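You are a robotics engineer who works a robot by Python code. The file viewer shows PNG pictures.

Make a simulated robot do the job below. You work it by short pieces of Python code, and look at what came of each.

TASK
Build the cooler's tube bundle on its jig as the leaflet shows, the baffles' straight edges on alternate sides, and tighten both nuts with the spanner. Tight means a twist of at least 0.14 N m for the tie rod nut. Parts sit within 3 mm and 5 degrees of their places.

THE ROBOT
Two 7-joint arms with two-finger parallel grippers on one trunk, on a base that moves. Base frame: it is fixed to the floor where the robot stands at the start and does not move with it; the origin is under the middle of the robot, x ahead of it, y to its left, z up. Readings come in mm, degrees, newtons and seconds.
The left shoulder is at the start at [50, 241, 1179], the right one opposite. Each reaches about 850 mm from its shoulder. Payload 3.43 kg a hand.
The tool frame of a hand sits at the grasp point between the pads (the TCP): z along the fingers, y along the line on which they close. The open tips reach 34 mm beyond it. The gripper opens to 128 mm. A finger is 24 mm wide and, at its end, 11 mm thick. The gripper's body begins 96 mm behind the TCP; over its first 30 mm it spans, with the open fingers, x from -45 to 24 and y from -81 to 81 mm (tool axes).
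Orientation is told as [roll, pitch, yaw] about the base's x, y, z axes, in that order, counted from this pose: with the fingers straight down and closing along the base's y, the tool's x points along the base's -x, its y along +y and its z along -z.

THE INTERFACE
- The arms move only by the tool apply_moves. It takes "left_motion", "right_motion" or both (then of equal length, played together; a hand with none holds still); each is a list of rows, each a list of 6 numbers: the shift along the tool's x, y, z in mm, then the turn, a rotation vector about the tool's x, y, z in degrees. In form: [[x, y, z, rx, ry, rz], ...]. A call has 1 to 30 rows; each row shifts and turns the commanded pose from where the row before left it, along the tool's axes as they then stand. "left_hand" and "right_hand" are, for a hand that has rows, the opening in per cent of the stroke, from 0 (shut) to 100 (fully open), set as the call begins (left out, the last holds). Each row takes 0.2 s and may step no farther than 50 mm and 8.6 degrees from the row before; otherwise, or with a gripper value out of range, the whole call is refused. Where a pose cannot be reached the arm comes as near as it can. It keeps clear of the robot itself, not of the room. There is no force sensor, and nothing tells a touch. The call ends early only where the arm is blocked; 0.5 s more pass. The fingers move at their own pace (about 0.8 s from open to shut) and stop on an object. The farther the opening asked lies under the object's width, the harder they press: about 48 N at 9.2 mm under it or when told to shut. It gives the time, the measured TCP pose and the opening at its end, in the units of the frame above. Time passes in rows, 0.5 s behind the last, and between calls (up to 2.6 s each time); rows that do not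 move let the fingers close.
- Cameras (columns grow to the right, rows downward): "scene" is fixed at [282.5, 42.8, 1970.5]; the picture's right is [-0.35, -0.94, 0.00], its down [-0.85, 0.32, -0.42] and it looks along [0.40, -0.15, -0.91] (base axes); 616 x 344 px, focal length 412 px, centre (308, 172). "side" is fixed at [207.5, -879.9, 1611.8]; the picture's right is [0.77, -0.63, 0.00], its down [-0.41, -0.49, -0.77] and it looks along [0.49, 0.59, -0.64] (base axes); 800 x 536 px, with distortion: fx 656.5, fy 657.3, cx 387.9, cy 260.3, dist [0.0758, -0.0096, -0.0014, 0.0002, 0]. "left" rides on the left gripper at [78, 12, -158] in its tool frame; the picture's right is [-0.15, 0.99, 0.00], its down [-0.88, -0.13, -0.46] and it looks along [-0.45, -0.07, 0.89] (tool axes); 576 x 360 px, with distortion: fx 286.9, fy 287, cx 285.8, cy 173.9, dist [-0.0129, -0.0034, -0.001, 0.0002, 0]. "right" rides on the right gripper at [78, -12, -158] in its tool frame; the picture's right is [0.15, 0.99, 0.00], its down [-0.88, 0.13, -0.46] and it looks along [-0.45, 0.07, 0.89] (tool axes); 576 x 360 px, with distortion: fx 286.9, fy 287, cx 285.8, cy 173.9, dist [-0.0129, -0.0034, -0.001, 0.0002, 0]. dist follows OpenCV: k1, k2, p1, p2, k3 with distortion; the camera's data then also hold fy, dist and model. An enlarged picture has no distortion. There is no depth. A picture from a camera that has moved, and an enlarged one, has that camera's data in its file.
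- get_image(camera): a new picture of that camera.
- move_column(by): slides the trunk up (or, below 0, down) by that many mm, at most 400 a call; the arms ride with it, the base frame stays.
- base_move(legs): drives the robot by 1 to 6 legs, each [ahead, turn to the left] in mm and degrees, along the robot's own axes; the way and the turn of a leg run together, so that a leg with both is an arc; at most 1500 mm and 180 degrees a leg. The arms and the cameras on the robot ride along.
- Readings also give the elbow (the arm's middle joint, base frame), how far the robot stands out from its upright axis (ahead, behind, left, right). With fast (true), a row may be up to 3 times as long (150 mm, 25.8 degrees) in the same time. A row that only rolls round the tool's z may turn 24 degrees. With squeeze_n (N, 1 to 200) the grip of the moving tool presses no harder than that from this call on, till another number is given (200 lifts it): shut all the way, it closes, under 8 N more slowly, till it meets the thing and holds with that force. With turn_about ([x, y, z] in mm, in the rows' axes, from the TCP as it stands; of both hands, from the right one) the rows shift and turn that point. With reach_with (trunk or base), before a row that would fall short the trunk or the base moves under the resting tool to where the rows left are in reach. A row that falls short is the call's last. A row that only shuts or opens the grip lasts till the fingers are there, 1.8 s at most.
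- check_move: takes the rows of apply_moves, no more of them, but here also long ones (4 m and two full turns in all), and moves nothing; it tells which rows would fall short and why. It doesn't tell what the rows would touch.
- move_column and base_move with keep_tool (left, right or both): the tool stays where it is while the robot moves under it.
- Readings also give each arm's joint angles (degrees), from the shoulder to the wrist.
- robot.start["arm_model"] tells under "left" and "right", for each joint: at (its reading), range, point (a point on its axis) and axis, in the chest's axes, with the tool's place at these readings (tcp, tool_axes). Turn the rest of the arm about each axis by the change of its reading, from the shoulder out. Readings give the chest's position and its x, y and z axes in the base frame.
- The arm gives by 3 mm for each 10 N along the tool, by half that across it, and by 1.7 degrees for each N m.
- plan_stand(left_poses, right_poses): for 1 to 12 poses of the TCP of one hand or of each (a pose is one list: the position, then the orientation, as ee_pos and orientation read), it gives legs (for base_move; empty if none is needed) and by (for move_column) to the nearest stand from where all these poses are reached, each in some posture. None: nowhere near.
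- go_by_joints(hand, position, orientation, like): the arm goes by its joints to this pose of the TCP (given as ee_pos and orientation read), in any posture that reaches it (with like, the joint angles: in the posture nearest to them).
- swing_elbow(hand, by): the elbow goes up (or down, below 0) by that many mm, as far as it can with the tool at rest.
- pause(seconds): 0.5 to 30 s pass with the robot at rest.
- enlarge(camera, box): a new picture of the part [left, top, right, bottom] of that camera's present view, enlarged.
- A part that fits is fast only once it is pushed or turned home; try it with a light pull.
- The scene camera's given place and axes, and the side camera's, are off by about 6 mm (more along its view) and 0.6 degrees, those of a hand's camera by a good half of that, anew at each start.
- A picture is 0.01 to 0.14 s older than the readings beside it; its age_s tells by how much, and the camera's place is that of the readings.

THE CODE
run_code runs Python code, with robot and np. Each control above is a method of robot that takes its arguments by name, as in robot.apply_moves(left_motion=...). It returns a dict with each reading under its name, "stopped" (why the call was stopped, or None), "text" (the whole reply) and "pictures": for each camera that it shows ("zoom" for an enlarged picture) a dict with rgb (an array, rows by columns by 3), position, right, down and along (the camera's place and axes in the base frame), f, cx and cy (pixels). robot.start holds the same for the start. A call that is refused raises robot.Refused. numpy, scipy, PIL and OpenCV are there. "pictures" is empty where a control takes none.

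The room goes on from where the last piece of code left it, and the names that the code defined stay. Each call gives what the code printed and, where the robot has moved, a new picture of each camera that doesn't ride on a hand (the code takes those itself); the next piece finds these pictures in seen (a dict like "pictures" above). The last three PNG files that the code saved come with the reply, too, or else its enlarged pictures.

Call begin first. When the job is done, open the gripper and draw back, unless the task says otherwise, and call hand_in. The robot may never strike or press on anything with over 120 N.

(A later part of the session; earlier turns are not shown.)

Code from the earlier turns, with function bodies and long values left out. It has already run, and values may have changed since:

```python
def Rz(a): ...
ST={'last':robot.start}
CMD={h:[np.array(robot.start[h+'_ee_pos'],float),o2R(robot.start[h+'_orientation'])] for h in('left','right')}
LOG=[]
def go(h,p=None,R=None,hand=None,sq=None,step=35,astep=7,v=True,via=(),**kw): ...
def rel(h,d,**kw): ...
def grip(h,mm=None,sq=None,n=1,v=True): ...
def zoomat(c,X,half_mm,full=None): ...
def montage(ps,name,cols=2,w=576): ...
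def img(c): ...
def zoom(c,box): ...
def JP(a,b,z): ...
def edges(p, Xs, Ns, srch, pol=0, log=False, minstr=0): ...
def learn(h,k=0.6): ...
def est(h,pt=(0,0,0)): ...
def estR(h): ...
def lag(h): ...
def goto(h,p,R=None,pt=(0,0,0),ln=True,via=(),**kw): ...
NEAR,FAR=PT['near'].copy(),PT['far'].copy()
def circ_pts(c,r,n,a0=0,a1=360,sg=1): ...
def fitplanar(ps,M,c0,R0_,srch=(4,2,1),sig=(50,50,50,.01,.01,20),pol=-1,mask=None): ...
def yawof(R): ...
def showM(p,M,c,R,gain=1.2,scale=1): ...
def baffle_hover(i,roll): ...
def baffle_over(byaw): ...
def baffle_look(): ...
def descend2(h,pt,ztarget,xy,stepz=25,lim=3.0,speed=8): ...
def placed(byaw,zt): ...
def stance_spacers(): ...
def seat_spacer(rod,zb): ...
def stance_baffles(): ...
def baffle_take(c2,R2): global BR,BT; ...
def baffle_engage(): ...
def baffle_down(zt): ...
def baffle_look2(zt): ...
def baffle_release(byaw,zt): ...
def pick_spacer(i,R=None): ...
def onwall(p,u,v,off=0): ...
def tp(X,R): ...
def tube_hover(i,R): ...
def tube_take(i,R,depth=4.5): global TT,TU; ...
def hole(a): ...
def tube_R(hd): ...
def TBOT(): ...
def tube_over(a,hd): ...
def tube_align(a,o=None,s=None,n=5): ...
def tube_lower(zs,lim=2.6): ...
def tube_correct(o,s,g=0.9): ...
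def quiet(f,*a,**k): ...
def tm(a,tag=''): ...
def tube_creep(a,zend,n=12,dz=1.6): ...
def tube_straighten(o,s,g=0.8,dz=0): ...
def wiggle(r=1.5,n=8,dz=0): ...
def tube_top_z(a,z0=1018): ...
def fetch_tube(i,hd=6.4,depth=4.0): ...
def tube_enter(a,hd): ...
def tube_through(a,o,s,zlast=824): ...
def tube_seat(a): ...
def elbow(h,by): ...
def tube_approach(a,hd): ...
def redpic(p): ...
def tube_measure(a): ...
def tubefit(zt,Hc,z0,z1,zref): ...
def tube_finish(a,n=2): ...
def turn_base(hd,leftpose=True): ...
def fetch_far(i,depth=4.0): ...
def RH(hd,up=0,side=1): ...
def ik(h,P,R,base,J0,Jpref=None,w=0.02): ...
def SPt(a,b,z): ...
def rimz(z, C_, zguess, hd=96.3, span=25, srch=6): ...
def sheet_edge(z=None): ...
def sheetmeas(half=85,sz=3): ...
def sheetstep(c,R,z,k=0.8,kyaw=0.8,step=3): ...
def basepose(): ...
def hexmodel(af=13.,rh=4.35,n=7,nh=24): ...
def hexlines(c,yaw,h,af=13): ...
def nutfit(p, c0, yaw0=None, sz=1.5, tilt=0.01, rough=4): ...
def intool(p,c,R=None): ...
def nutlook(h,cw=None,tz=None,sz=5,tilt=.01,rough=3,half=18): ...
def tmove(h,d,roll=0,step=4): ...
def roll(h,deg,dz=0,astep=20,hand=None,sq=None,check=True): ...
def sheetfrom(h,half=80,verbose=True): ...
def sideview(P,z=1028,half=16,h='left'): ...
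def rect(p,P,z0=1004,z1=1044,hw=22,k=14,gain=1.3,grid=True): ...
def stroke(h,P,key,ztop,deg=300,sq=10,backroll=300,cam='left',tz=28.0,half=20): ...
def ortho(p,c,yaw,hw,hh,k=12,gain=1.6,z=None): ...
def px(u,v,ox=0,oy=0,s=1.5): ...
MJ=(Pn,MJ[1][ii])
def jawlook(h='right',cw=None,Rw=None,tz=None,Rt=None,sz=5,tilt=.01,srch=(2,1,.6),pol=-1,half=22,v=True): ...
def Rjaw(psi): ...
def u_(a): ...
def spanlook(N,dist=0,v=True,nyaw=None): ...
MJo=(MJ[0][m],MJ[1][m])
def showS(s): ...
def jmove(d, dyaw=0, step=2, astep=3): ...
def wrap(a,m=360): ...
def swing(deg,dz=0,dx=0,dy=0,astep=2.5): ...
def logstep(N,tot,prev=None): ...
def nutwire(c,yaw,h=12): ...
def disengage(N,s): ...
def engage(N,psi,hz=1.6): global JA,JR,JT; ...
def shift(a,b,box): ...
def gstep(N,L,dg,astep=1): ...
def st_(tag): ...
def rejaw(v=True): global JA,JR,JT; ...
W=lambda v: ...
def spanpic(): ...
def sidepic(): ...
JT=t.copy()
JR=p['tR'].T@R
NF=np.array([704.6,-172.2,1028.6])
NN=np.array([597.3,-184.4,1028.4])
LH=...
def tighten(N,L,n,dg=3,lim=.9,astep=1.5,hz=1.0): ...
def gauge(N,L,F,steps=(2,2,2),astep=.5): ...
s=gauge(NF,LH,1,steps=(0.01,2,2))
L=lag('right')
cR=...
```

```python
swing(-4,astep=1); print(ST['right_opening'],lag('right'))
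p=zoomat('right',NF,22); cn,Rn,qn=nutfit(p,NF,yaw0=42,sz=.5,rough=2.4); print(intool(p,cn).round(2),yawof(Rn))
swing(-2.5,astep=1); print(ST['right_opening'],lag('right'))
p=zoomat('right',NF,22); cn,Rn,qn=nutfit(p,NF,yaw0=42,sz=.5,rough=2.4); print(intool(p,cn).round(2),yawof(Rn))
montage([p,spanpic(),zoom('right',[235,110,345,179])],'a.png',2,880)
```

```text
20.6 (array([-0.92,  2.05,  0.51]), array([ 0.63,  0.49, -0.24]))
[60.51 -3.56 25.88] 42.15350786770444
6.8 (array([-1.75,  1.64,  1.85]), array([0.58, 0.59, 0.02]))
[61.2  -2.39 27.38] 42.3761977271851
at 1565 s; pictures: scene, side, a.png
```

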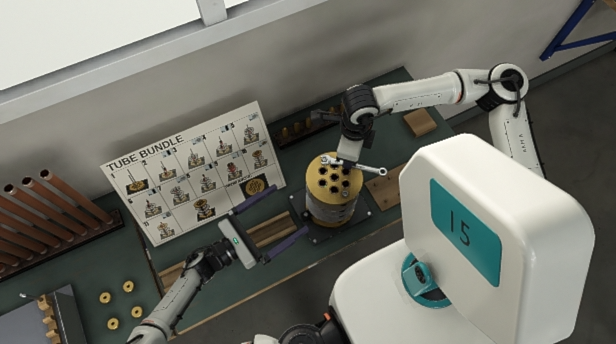

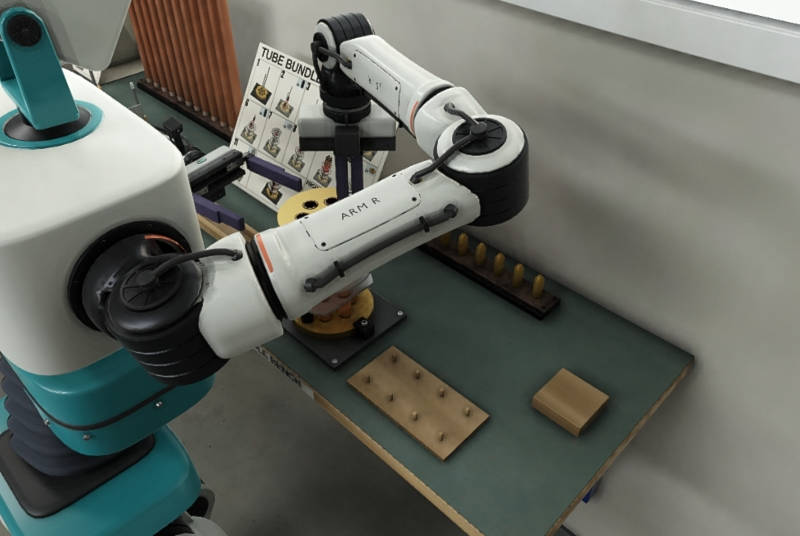

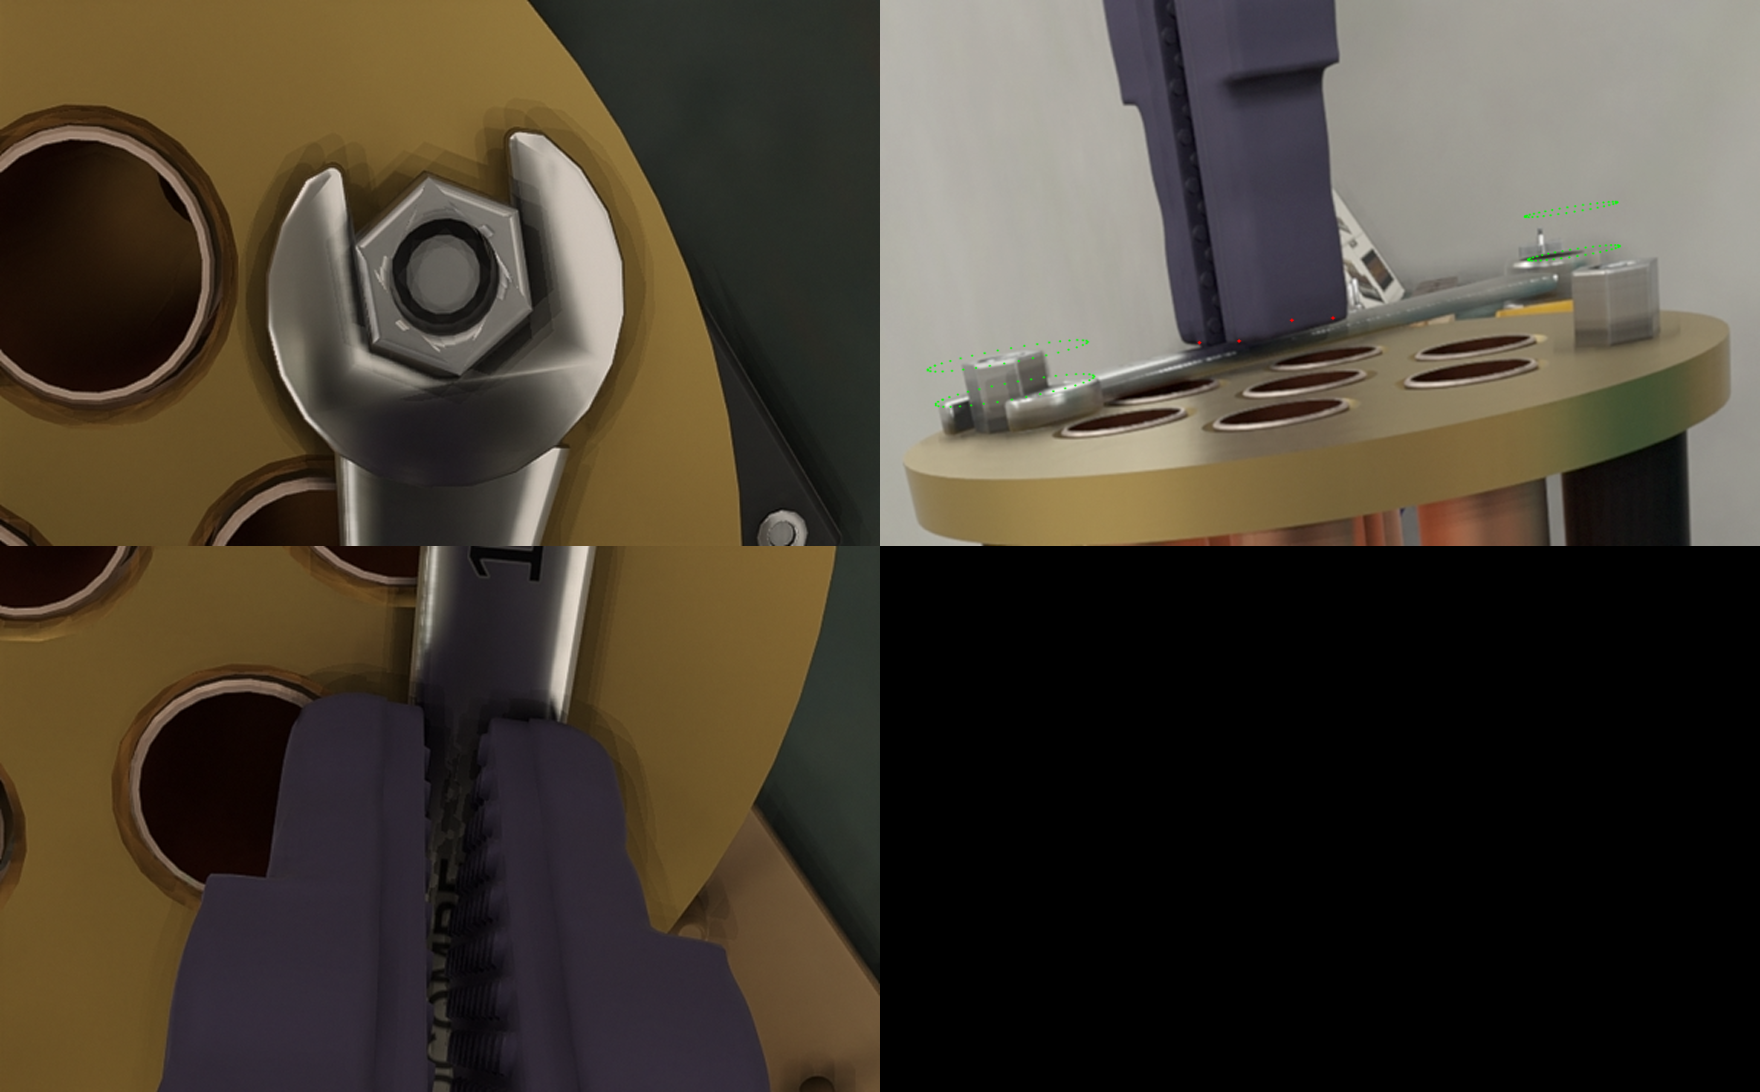

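```python
rel('right',[0,0,6],step=2,v=False)
grip('right',26,sq=200,n=3); learn('right')
f=img('right'); print(f['tp'],yawof(f['tR']))
pj=zoomat('right',NF-[0,0,6],22,full=f)
best=None
for zz in (1021,1023,1025):
  for dx in (-1,0,1):
    c,R,q=fitplanar([pj],MJo,np.r_[NF[:2],zz]-u_(68.5)*(1+dx),Rz(68.5),srch=(1.2,.7,.4),sig=(50,50,2,.01,.01,20),pol=0)
    uv,idx,stg=edges(pj,c+MJo[0]@R.T,MJo[1]@R.T,.3,0)
    if best is None or stg.sum()>best[0]: best=(stg.sum(),c,R,q)
_,c,R,q=best; t=intool(pj,c); Rt_=pj['tR'].T@R; a=np.degrees(np.arctan2(Rt_[1,0],Rt_[0,0])); print(c,yawof(R),q,t,a)
montage([showM(pj,MJ,c,R),f,zoomat('left',[675,-215,1022],40),zoomat('side',[660,-240,1020],60)],'a.png',2,880)
```

```text
right opening 26.0
[ 669.89 -222.98 1061.24] 52.40431076328979
[ 704.5  -173.54 1024.12] 70.44549138222308 (0.04, 45) [60.33 -2.43 37.09] -18.041061411404655
at 1567 s; pictures: scene, side, a.png
```

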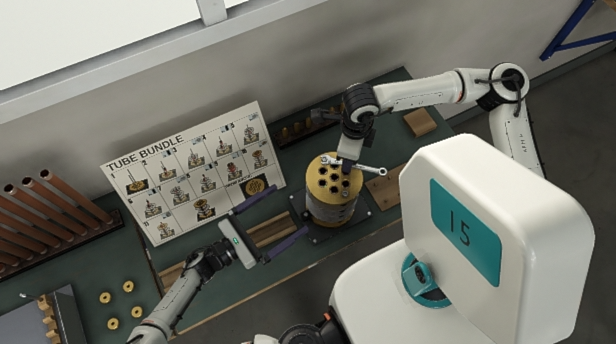

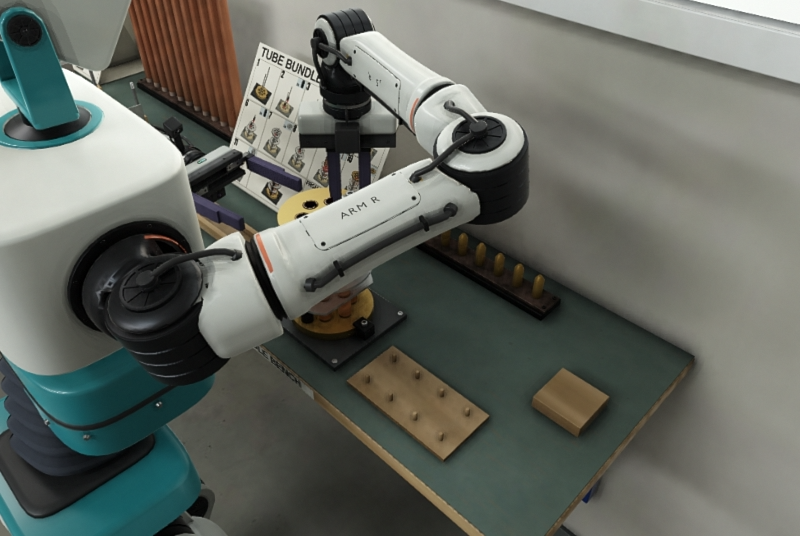

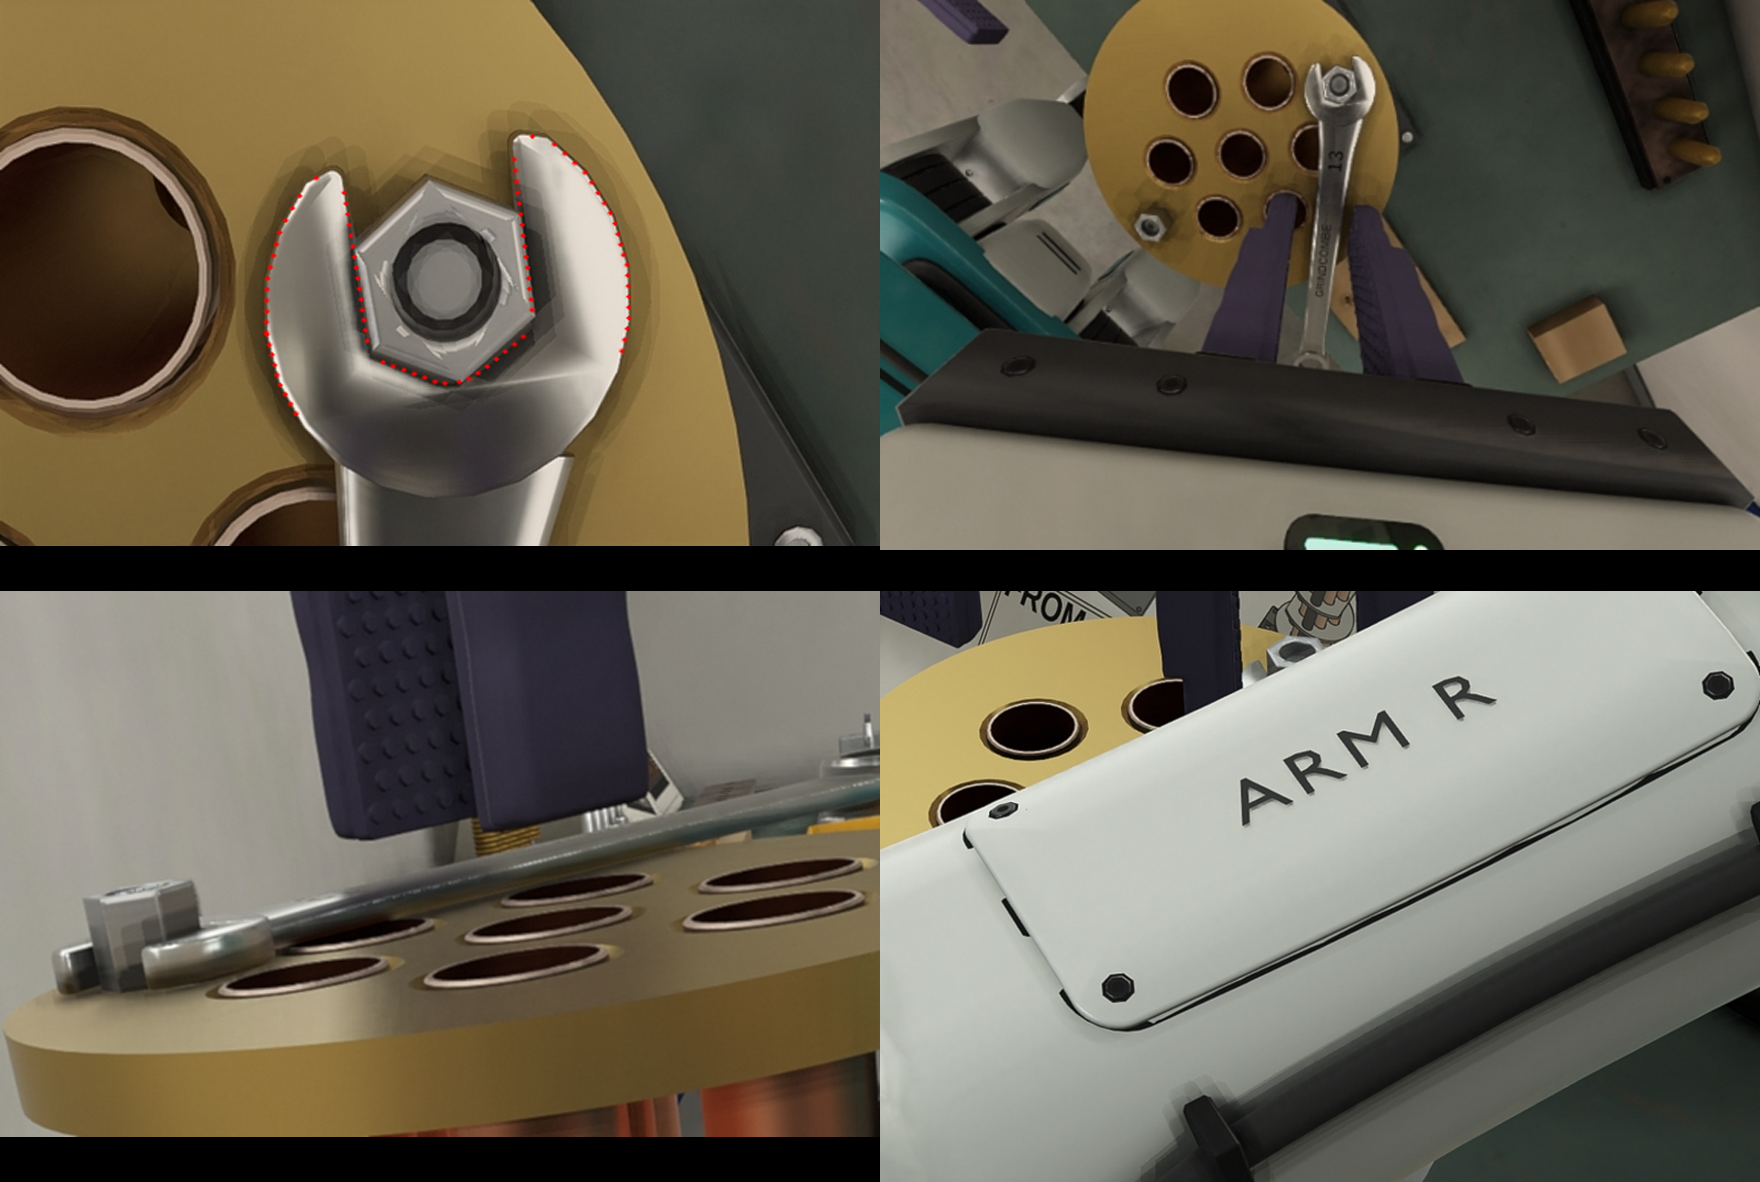

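```python
def jawworld(c,R):
    p=zoomat('right',c,22); c2,R2,q=fitplanar([p],MJo,c,R,srch=(2,1.2,.7,.4),sig=(50,50,3,.01,.01,20),pol=0)
    t=intool(p,c2); Rt_=p['tR'].T@R2; a=np.degrees(np.arctan2(Rt_[1,0],Rt_[0,0])); print('jaw',c2.round(2),round(yawof(R2),2),q,'tool',t.round(2),round(a,2),'tp',p['tp'].round(1)); return p,c2,R2,t,a
tg=np.array([60.6,-2.45,0.])
cp,cR=CMD['right']; Rn=cR@Rz(a+15.55); pj_=cp+cR@t
go('right',pj_-Rn@np.array([60.6,-2.45,t[2]-3]),Rn,step=2,astep=1.5,v=False)
p,c,R,t,a=jawworld(c,R)
t0=t[2]; tot=0
for i in range(7):
    tmove('right',[(t[0]-60.6)*.4,(t[1]+2.45)*.4 if i<3 else 0,1.3],step=1.3); tot+=1.3
    p,c,R,t,a=jawworld(c,R); print('   cmd',round(tot,1),'moved',round(t0-t[2],2))
    if i>=2 and tot-(t0-t[2])>1.5: break
montage([zoom('right',[235,110,345,179]),zoomat('left',[672,-222,1022],25)],'a.png',2,880)
```

```text
jaw [ 704.19 -173.61 1022.65] 70.6 (0.03, 45) tool [60.56 -2.01 34.27] -15.81 tp [ 671.2 -224.3 1057.1]
jaw [ 704.38 -173.06 1023.36] 70.64 (0.02, 45) tool [59.84 -2.61 34.44] -15.88 tp [ 672.2 -223.5 1057.9]
   cmd 1.3 moved -0.17
jaw [ 704.83 -173.92 1024.03] 70.63 (0.02, 45) tool [60.05 -2.41 32.07] -15.81 tp [ 672.4 -224.5 1056.2]
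   cmd 2.6 moved 2.2
jaw [ 705.24 -173.12 1024.07] 70.67 (0.02, 45) tool [60.9  -1.66 31.73] -15.87 tp [ 671.7 -223.9 1055.9]
   cmd 3.9 moved 2.54
jaw [ 704.51 -172.79 1023.7 ] 70.6 (0.02, 45) tool [61.3  -2.1  28.94] -15.82 tp [ 671.1 -224.2 1052.7]
   cmd 5.2 moved 5.33
jaw [ 704.94 -173.52 1024.09] 70.61 (0.02, 45) tool [60.71 -2.07 28.17] -15.77 tp [ 671.9 -224.5 1052.3]
   cmd 6.5 moved 6.11
jaw [ 703.88 -173.68 1024.08] 70.56 (0.02, 45) tool [60.38 -2.08 28.11] -15.78 tp [ 671.  -224.3 1052.3]
   cmd 7.8 moved 6.17
at 1574 s; pictures: scene, side, a.png
```

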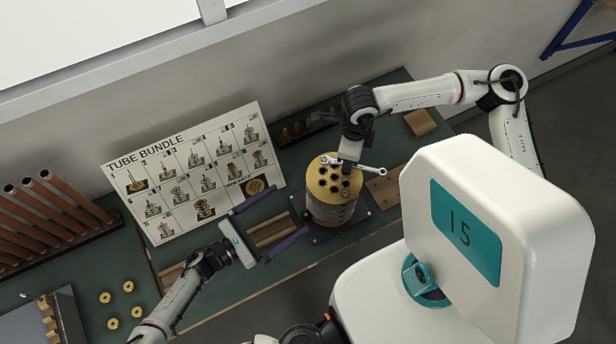

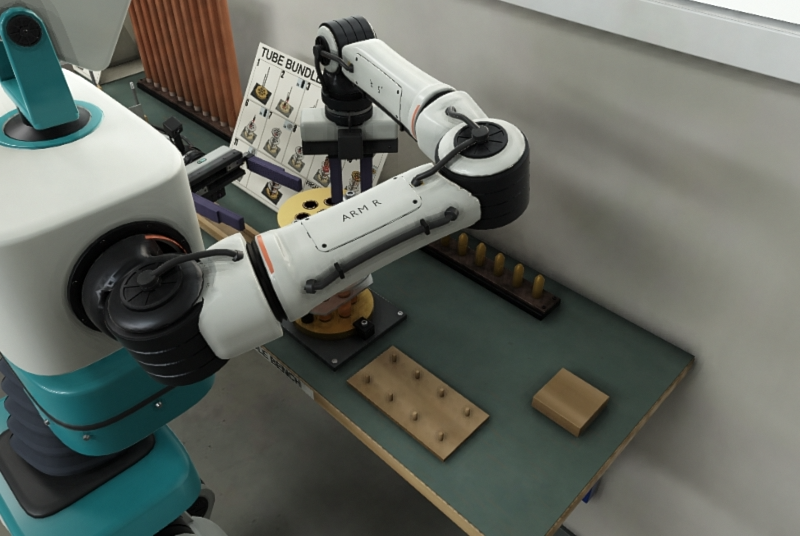

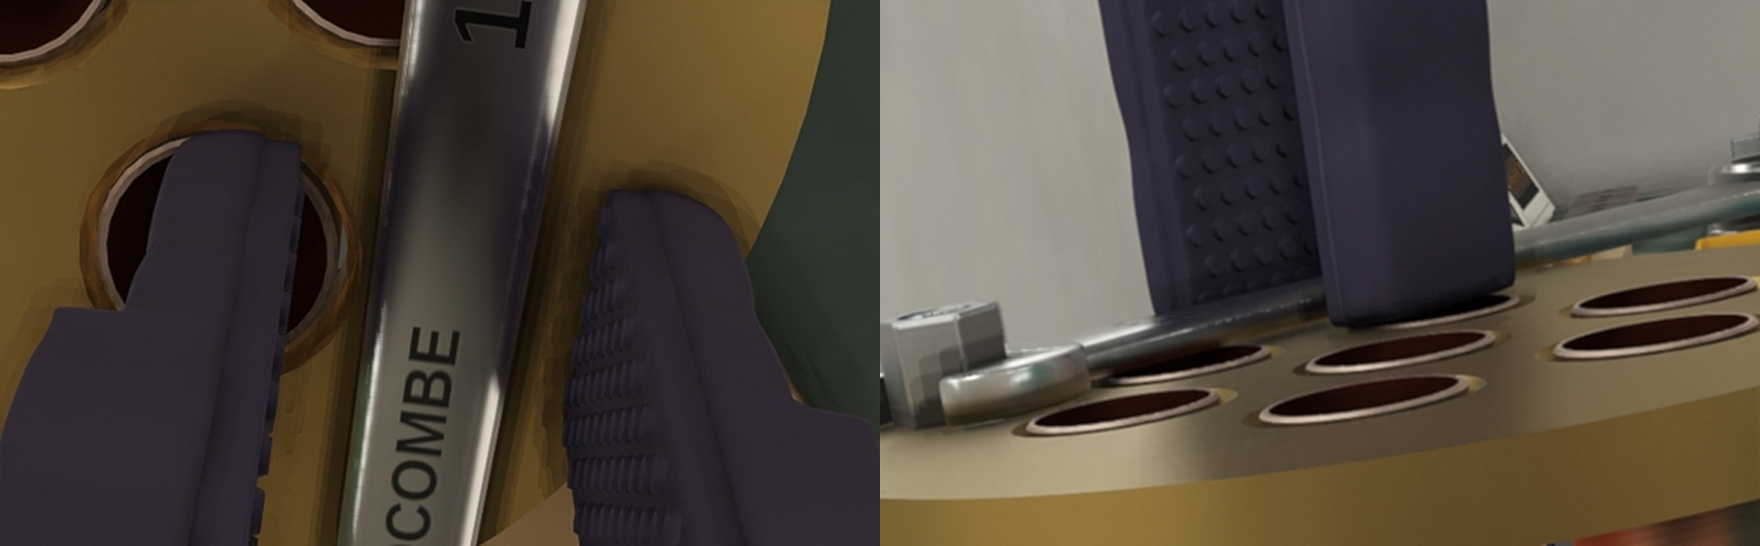

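```python
tmove('right',[0,0,-1.7],step=1)
p,c,R,t,a=jawworld(c,R)
if t[2]<29.3:
    grip('right',0,sq=20,n=1); grip('right',0,sq=200,n=4)
    p,c,R,t,a=jawworld(c,R); JT=t.copy(); JA=a; JR=p['tR'].T@R
    NF[2]=1028.2
    s=spanlook(NF,1,nyaw=42)
    jmove([0,0,3.5],step=1); s=spanlook(NF,1,nyaw=42); print(lag('right'))
montage([showS(s),spanpic()],'a.png',2,880)
```

```text
jaw [ 704.79 -172.91 1024.07] 70.66 (0.02, 45) tool [59.31 -2.49 28.66] -15.85 tp [ 672.9 -222.9 1052.8]
right opening 13.5
right opening 13.2
jaw [ 704.59 -173.09 1023.94] 70.36 (0.02, 45) tool [59.09 -2.62 28.94] -15.54 tp [ 672.9 -223.  1053. ]
nut in jaw [ 0.84 -0.12  4.32] ang 2.07 | nut [ 705.  -172.3 1028.3] yaw 42.42 (0.07, 64) | jaw yaw 70.35 tool [59.09 -2.62] -15.53 (0.02, 45)
nut in jaw [ 1.61 -0.11  1.29] ang 2.04 | nut [ 705.2 -173.3 1028.3] yaw 42.35 (0.09, 65) | jaw yaw 70.31 tool [59.08 -2.61] -15.47 (0.02, 45)
(array([0.22, 0.74, 0.75]), array([ 0.15,  0.18, -0.04]))
at 1578 s; pictures: scene, side, a.png
```

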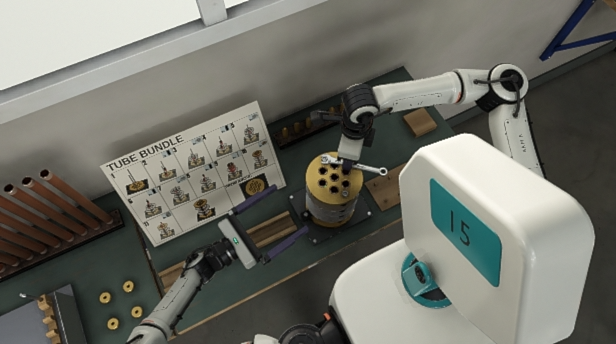

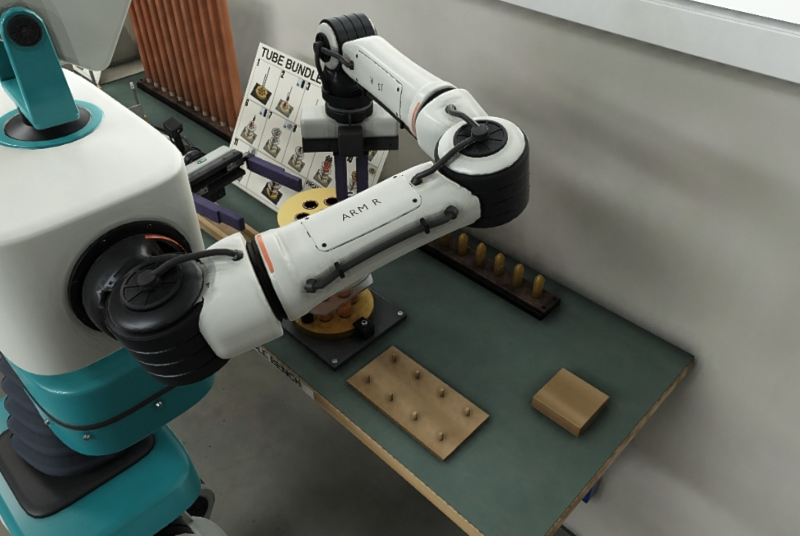

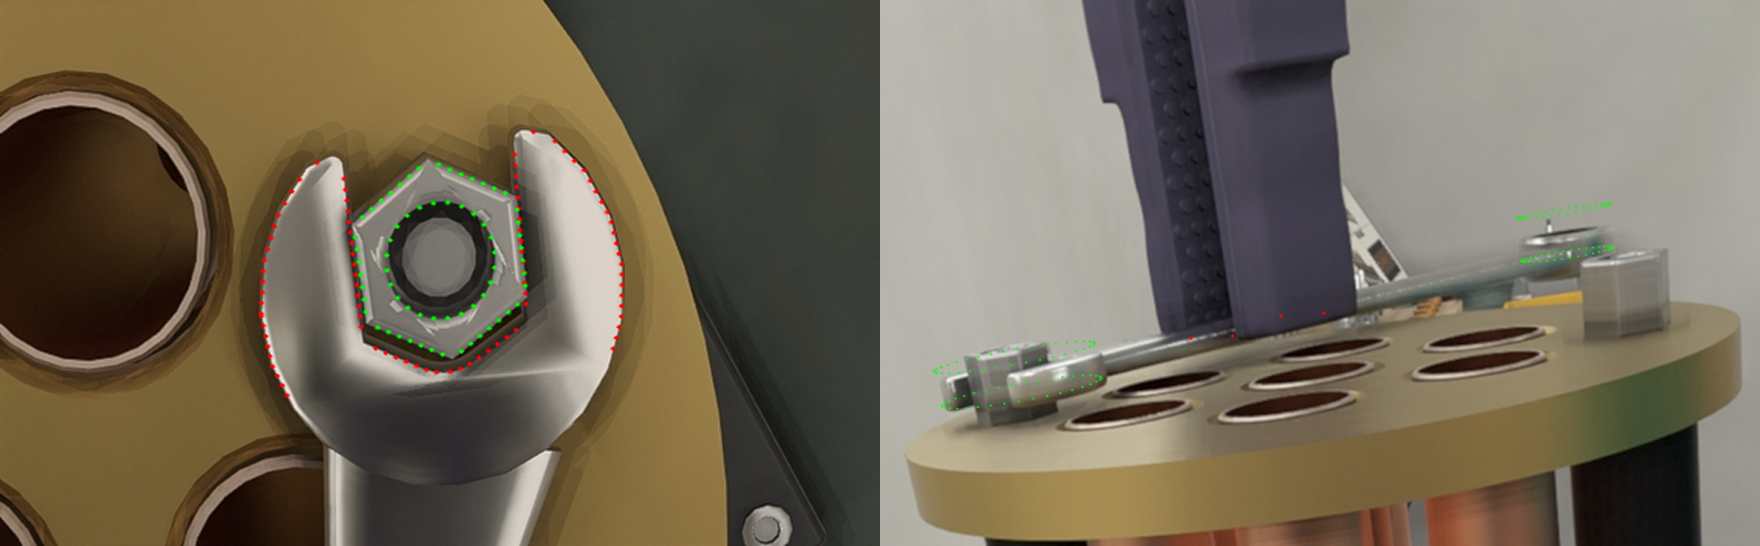

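```python
jmove([0,0,1.0]); learn('right',1.0)
LV=[logstep(NF,0)]
for i in range(5):
    swing(1.0,astep=.5); LV.append(logstep(NF,i+1,LV[-1]))
    if LV[-1]['t'][1]<LV[0]['t'][1]-.6 or LV[-1]['dl'][1]-LV[0]['dl'][1]>2.6 or LV[-1]['dth']>.9: print('resist'); break
montage([showS(LV[-1]),spanpic()],'a.png',2,880)
```

```text
0.0 lagyaw  0.00 lag(tool) [0. 0. 0.] jawtool y -2.61 x 59.08 a -15.49 | nut-in-jaw [ 1.69 -0.08  1.16] da 2.15 nutyaw 42.21 nut [ 704.7 -172.5]
   1.0 lagyaw  0.41 lag(tool) [-1.   0.4 -0.5] jawtool y -2.60 x 59.08 a -15.49 | nut-in-jaw [ 2.08 -0.02  0.56] da 2.69 nutyaw 42.15 nut [ 704.2 -172.9]
   2.0 lagyaw  0.82 lag(tool) [-0.8  1.  -0.5] jawtool y -2.65 x 59.09 a -15.52 | nut-in-jaw [ 2.63 -0.03  0.57] da 3.30 nutyaw 42.21 nut [ 704.5 -172.3]
   3.0 lagyaw  1.15 lag(tool) [-1.   2.3 -1.3] jawtool y -2.83 x 59.10 a -15.77 | nut-in-jaw [ 2.57 -0.03 -0.03] da 3.38 nutyaw 41.87 nut [ 705.  -173.1]
resist
at 1581 s; pictures: scene, side, a.png
```

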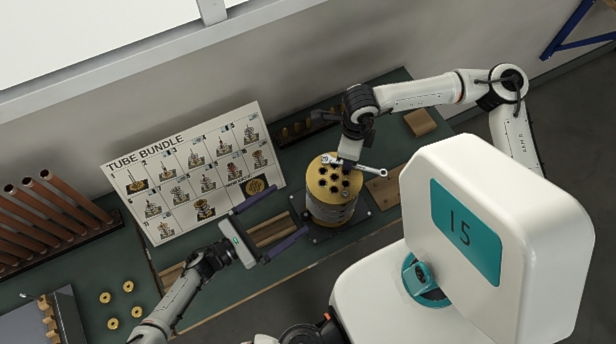

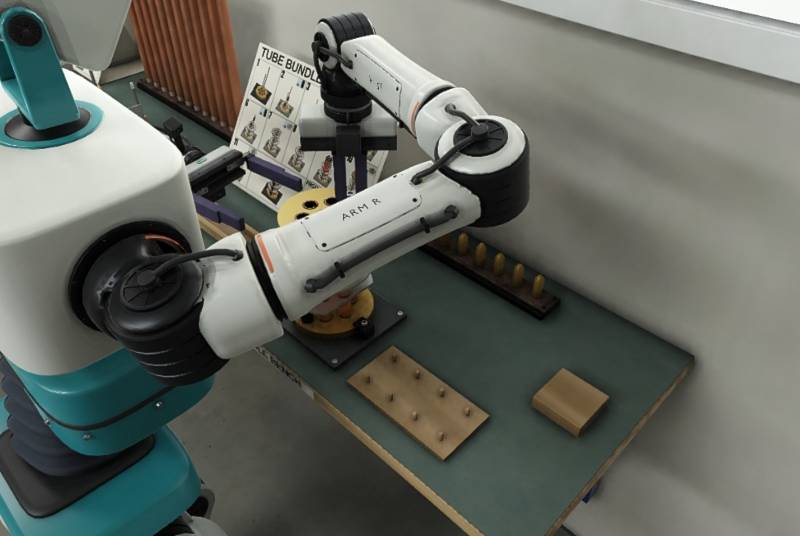

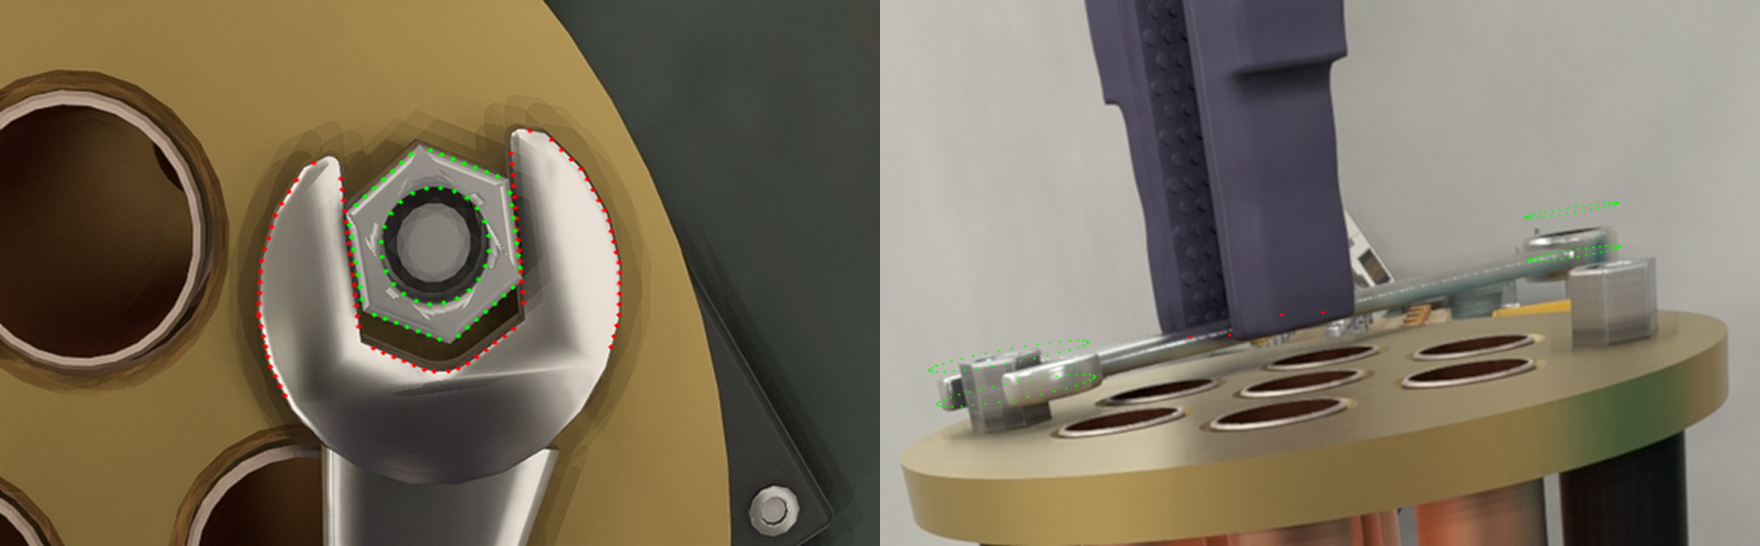

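```python
swing(1.0,astep=.5); LV.append(logstep(NF,4,LV[-1]))
swing(-2.0,astep=1); LV.append(logstep(NF,2,LV[-1]))
s=disengage(NF,LV[-1]); FYAW=yawof(s['Rn'])%60; print('far nut yaw',FYAW)
zF5=zoomat('left',NF+[0,0,-6],16)
montage([showS(s),rect(zF5,FAR,z0=1010,z1=1034,hw=30,k=15)],'a.png',2,880)
```

```text
4.0 lagyaw  1.56 lag(tool) [-0.8  3.  -1.1] jawtool y -3.16 x 59.06 a -16.19 | nut-in-jaw [ 2.57 -0.04  0.08] da 3.59 nutyaw 41.90 nut [ 705.1 -173.1]
   2.0 lagyaw  0.24 lag(tool) [-0.5  1.3 -0.9] jawtool y -3.00 x 59.04 a -16.05 | nut-in-jaw [ 2.57 -0.02  0.38] da 3.60 nutyaw 42.45 nut [ 705.1 -172.6]
nut in jaw [ 1.48 -0.2   0.96] ang 0.54 | nut [ 704.9 -172.2 1028.3] yaw 102.35 (0.08, 66) | jaw yaw 71.81 tool [59.07 -2.77] -15.73 (0.02, 45)
nut in jaw [ 9.59 -0.1   1.03] ang 1.07 | nut [ 703.9 -172.2 1028.2] yaw 102.56 (0.09, 64) | jaw yaw 71.49 tool [59.1  -2.63] -15.61 (0.02, 45)
nut in jaw [20.73 -0.78 -0.19] ang 0.35 | nut [ 704.2 -172.  1028.1] yaw 102.03 (0.13, 66) | jaw yaw 71.68 tool [59.1  -2.61] -15.53 (0.03, 84)
far nut yaw 42.033847717086374
at 1589 s; pictures: scene, side, a.png
```

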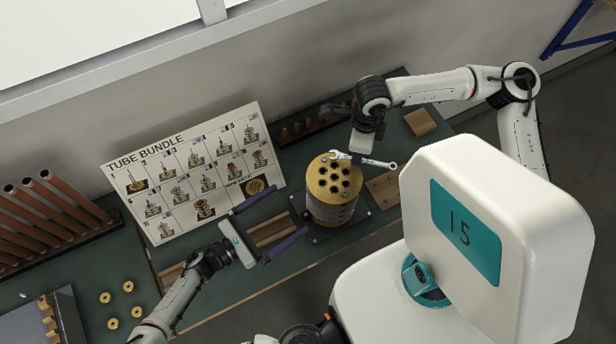

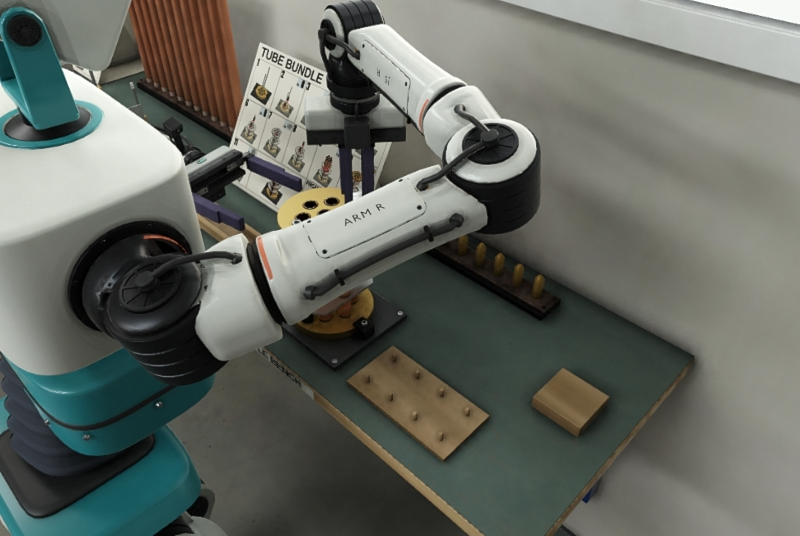

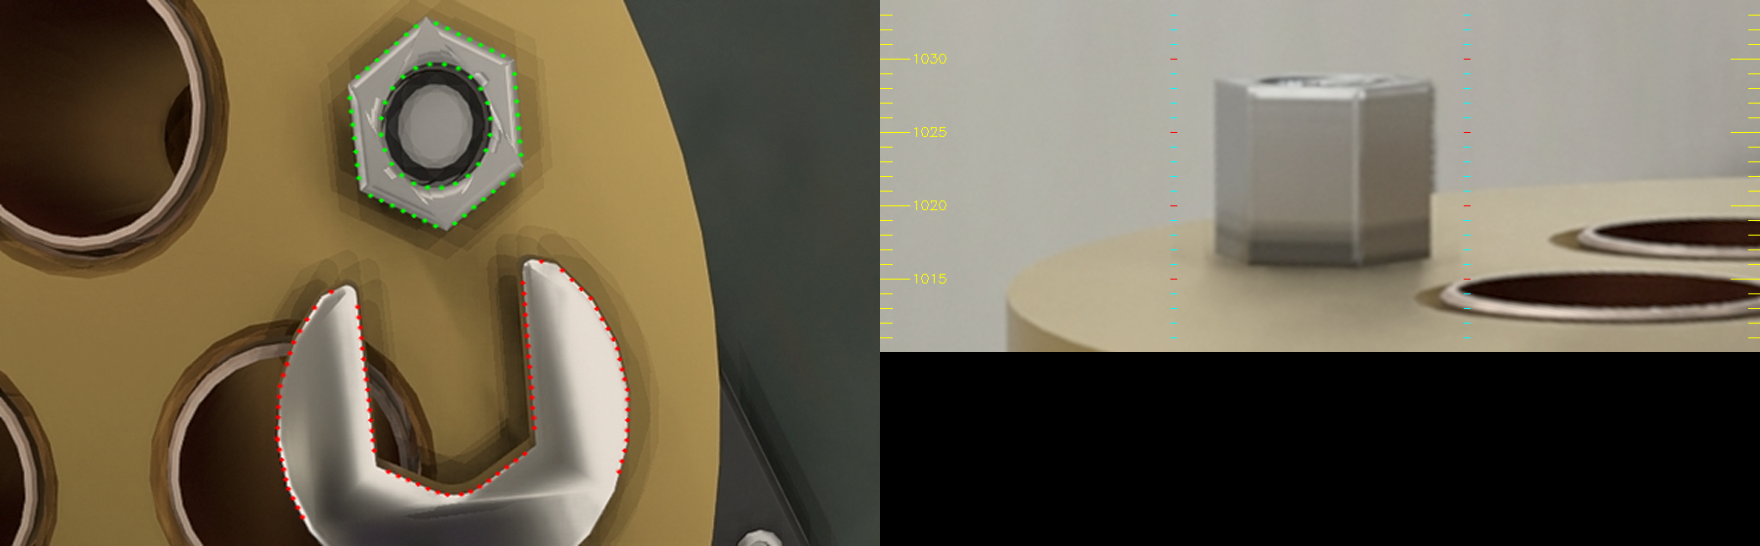

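```python
JT=s['t'].copy(); JT[2]=28.9; JA=s['a']; JR=s['p']['tR'].T@s['R']
NN[2]=1028.2
goto('right',NN-24*u_(143.4)+[0,0,25],Rjaw(143.4),pt=JT,via=[(est('right',JT)+[0,0,6],estR('right')),(JP(0,-30,1055),Rjaw(105))],step=20)
s,ok=engage(NN,143.4,hz=0.8)
if ok:
    LW=[logstep(NN,0)]; tot=0
    for i in range(32):
        dg=2; dx=np.clip((LW[-1]['d'][0]-1.4)*.3,-.2,.6) if i<3 else 0
        swing(dg,dx=dx,astep=1); tot+=dg; LW.append(logstep(NN,tot,LW[-1]))
        mv=wrap(LW[-2]['nyaw']-LW[-1]['nyaw'],60)
        if i>=2 and (mv<0.9 and LW[-1]['t'][1]<np.median([l['t'][1] for l in LW[-6:-1]])-.15): print('resist'); break
        if LW[-1]['t'][1]<LW[0]['t'][1]-.6: print('resist2'); break
    s=LW[-1]
montage([showS(s),rect(zoomat('left',NN+[0,0,-4],22),NEAR,hw=30,z0=1008,z1=1042,k=12)],'a.png',2,880)
```

```text
nut in jaw [23.32 -0.71 -2.25] ang 0.04 | nut [ 596.9 -183.9 1028.3] yaw 53.78 (0.1, 63) | jaw yaw 143.74 tool [59.12 -2.58] -15.75 (0.03, 67)
nut in jaw [19.13  0.91 -0.08] ang 0.22 | nut [ 597.9 -184.  1028.3] yaw 53.8 (0.07, 66) | jaw yaw 143.58 tool [59.12 -2.6 ] -15.57 (0.05, 73)
nut in jaw [17.89  0.43  0.87] ang 0.1 | nut [ 596.7 -184.5 1028.2] yaw 53.69 (0.06, 66) | jaw yaw 143.59 tool [59.11 -2.6 ] -15.58 (0.04, 70)
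nut in jaw [14.87  0.91  1.21] ang -0.01 | nut [ 597.3 -183.9 1028.3] yaw 53.54 (0.11, 66) | jaw yaw 143.55 tool [59.11 -2.61] -15.47 (0.05, 71)
nut in jaw [6.71 0.12 0.93] ang -0.14 | nut [ 596.  -184.1 1028.3] yaw 53.62 (0.08, 66) | jaw yaw 143.75 tool [59.1  -2.62] -15.75 (0.06, 39)
nut in jaw [ 4.43 -0.18  1.7 ] ang 0.05 | nut [ 597.4 -184.1 1028.3] yaw 53.7 (0.08, 66) | jaw yaw 143.64 tool [59.11 -2.62] -15.67 (0.06, 38)
nut in jaw [0.81 0.06 1.21] ang -0.03 | nut [ 597.1 -184.8 1028.3] yaw 53.9 (0.1, 65) | jaw yaw 143.93 tool [59.1  -2.62] -15.92 (0.07, 38)
   0.0 lagyaw -0.10 lag(tool) [0.6 0.6 0.4] jawtool y -2.62 x 59.10 a -15.89 | nut-in-jaw [0.81 0.06 1.2 ] da 0.12 nutyaw 54.01 nut [ 597.1 -184.8]
   2.0 lagyaw  0.26 lag(tool) [ 1.   0.6 -2. ] jawtool y -2.62 x 59.10 a -15.93 | nut-in-jaw [ 0.85  0.04 -1.24] da 0.99 nutyaw 53.28 nut [ 596.6 -184.7]
   4.0 lagyaw  0.26 lag(tool) [ 0.3  0.9 -0.1] jawtool y -2.67 x 59.10 a -15.96 | nut-in-jaw [ 1.79 -0.01  0.53] da 2.87 nutyaw 53.20 nut [ 596.6 -184.6]
   6.0 lagyaw  0.10 lag(tool) [ 0.6  1.6 -1.4] jawtool y -2.80 x 59.11 a -16.10 | nut-in-jaw [ 1.7  -0.03 -0.57] da 3.14 nutyaw 51.44 nut [ 597.2 -183.9]
   8.0 lagyaw  0.23 lag(tool) [ 1.   1.6 -0.9] jawtool y -2.81 x 59.10 a -16.01 | nut-in-jaw [ 1.76 -0.01  0.15] da 3.32 nutyaw 49.67 nut [ 597.  -183.7]
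  10.0 lagyaw -0.10 lag(tool) [ 0.1  1.5 -0.3] jawtool y -2.83 x 59.09 a -16.13 | nut-in-jaw [ 1.81 -0.03  0.28] da 3.13 nutyaw 47.27 nut [ 597.6 -184.1]
  12.0 lagyaw  0.08 lag(tool) [ 0.4  1.1 -1.1] jawtool y -2.83 x 59.10 a -16.16 | nut-in-jaw [ 1.73 -0.05 -0.46] da 3.12 nutyaw 45.46 nut [ 597.  -184.2]
  14.0 lagyaw  0.72 lag(tool) [ 0.5  1.1 -0.5] jawtool y -2.89 x 59.11 a -16.28 | nut-in-jaw [ 1.77 -0.05  0.19] da 3.05 nutyaw 44.16 nut [ 596.4 -184.5]
  16.0 lagyaw  1.66 lag(tool) [-0.3  3.4 -0.5] jawtool y -3.66 x 58.97 a -17.04 | nut-in-jaw [ 1.8  -0.03  0.29] da 3.27 nutyaw 44.08 nut [ 597.4 -185.1]
resist
at 1608 s; pictures: scene, side, a.png
```

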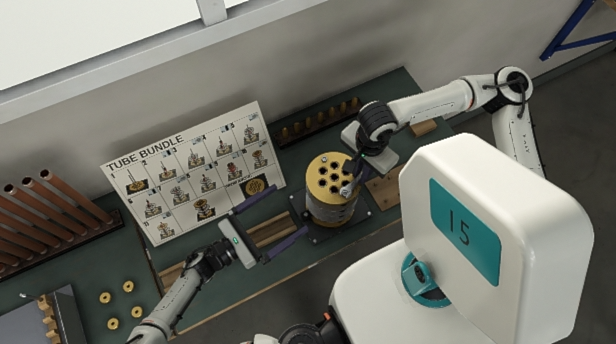

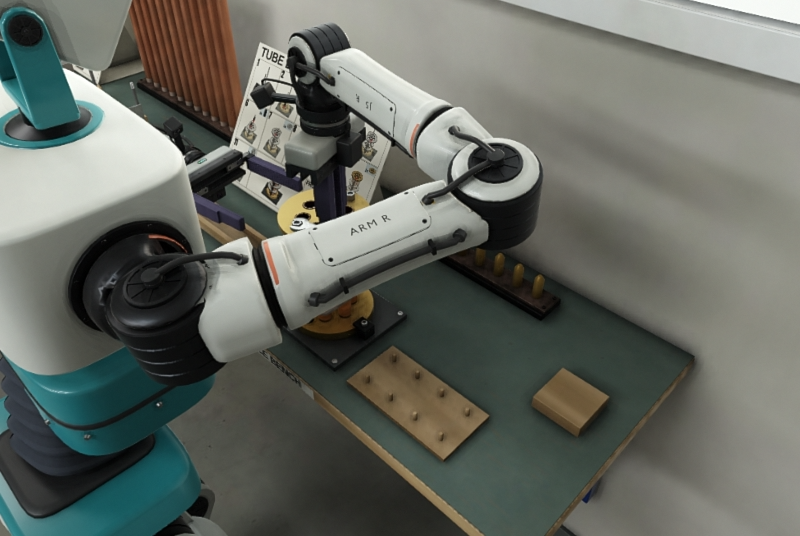

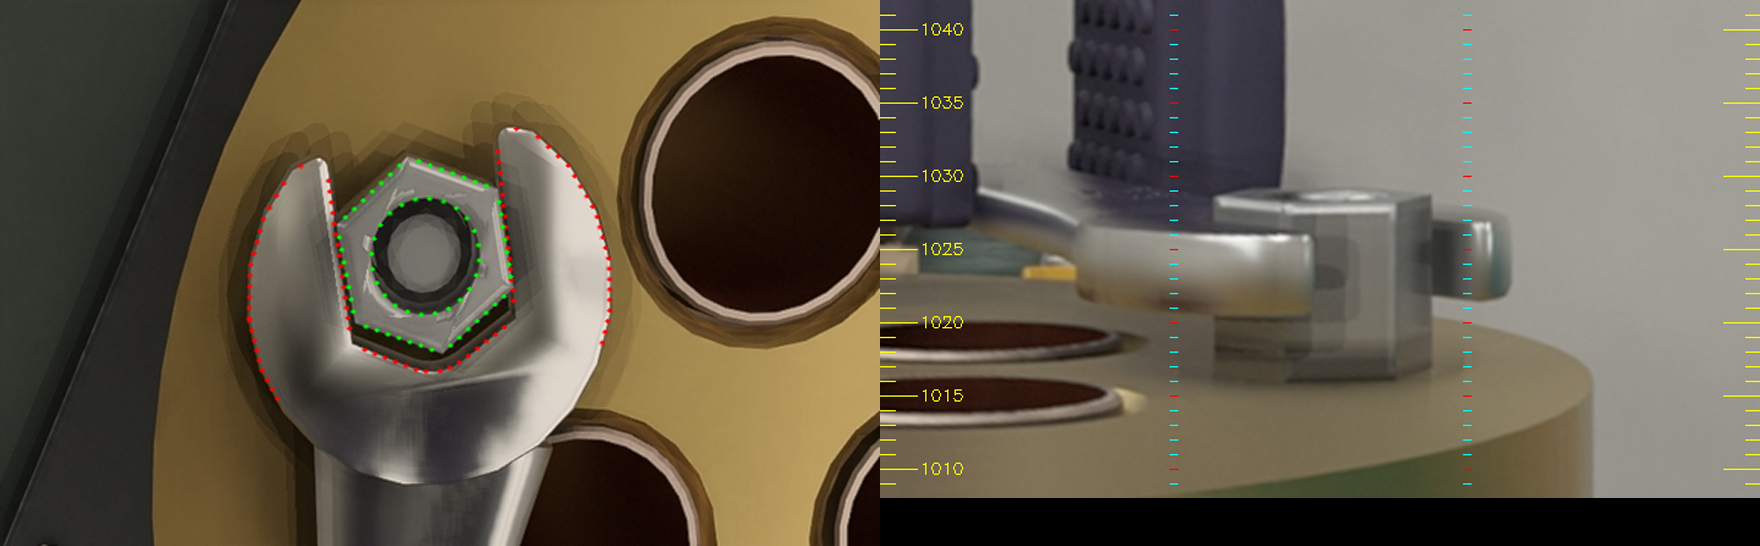

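```python
swing(-2.5,astep=1); LW.append(logstep(NN,13.5,LW[-1]))
s=disengage(NN,LW[-1]); NYAW=yawof(s['Rn'])%60; print('near nut yaw',NYAW)
zN5=zoomat('left',NN+[0,0,-6],16)
JT=s['t'].copy(); JT[2]=28.9; JA=s['a']; JR=s['p']['tR'].T@s['R']
montage([showS(s),rect(zN5,NEAR,z0=1010,z1=1034,hw=30,k=15),spanpic()],'a.png',2,880)
```

```text
13.5 lagyaw -0.07 lag(tool) [-0.3  1.2 -0.4] jawtool y -3.22 x 59.05 a -16.60 | nut-in-jaw [ 1.76 -0.05  0.05] da 3.09 nutyaw 44.23 nut [ 597.1 -184.9]
nut in jaw [0.97 0.12 0.67] ang 0.58 | nut [ 596.6 -183.6 1028.2] yaw 164.11 (0.07, 66) | jaw yaw 133.53 tool [59.03 -2.87] -16.23 (0.09, 45)
nut in jaw [10.09  0.13 -0.7 ] ang 1.15 | nut [ 597.2 -184.3 1028.3] yaw 164.52 (0.08, 66) | jaw yaw 133.38 tool [59.04 -2.79] -16.22 (0.08, 43)
nut in jaw [19.51  0.41 -0.3 ] ang 1.22 | nut [ 597.1 -185.2 1028.2] yaw 164.23 (0.05, 66) | jaw yaw 133.02 tool [59.07 -2.72] -15.9 (0.05, 75)
near nut yaw 44.233246701727126
at 1615 s; pictures: scene, side, a.png
```

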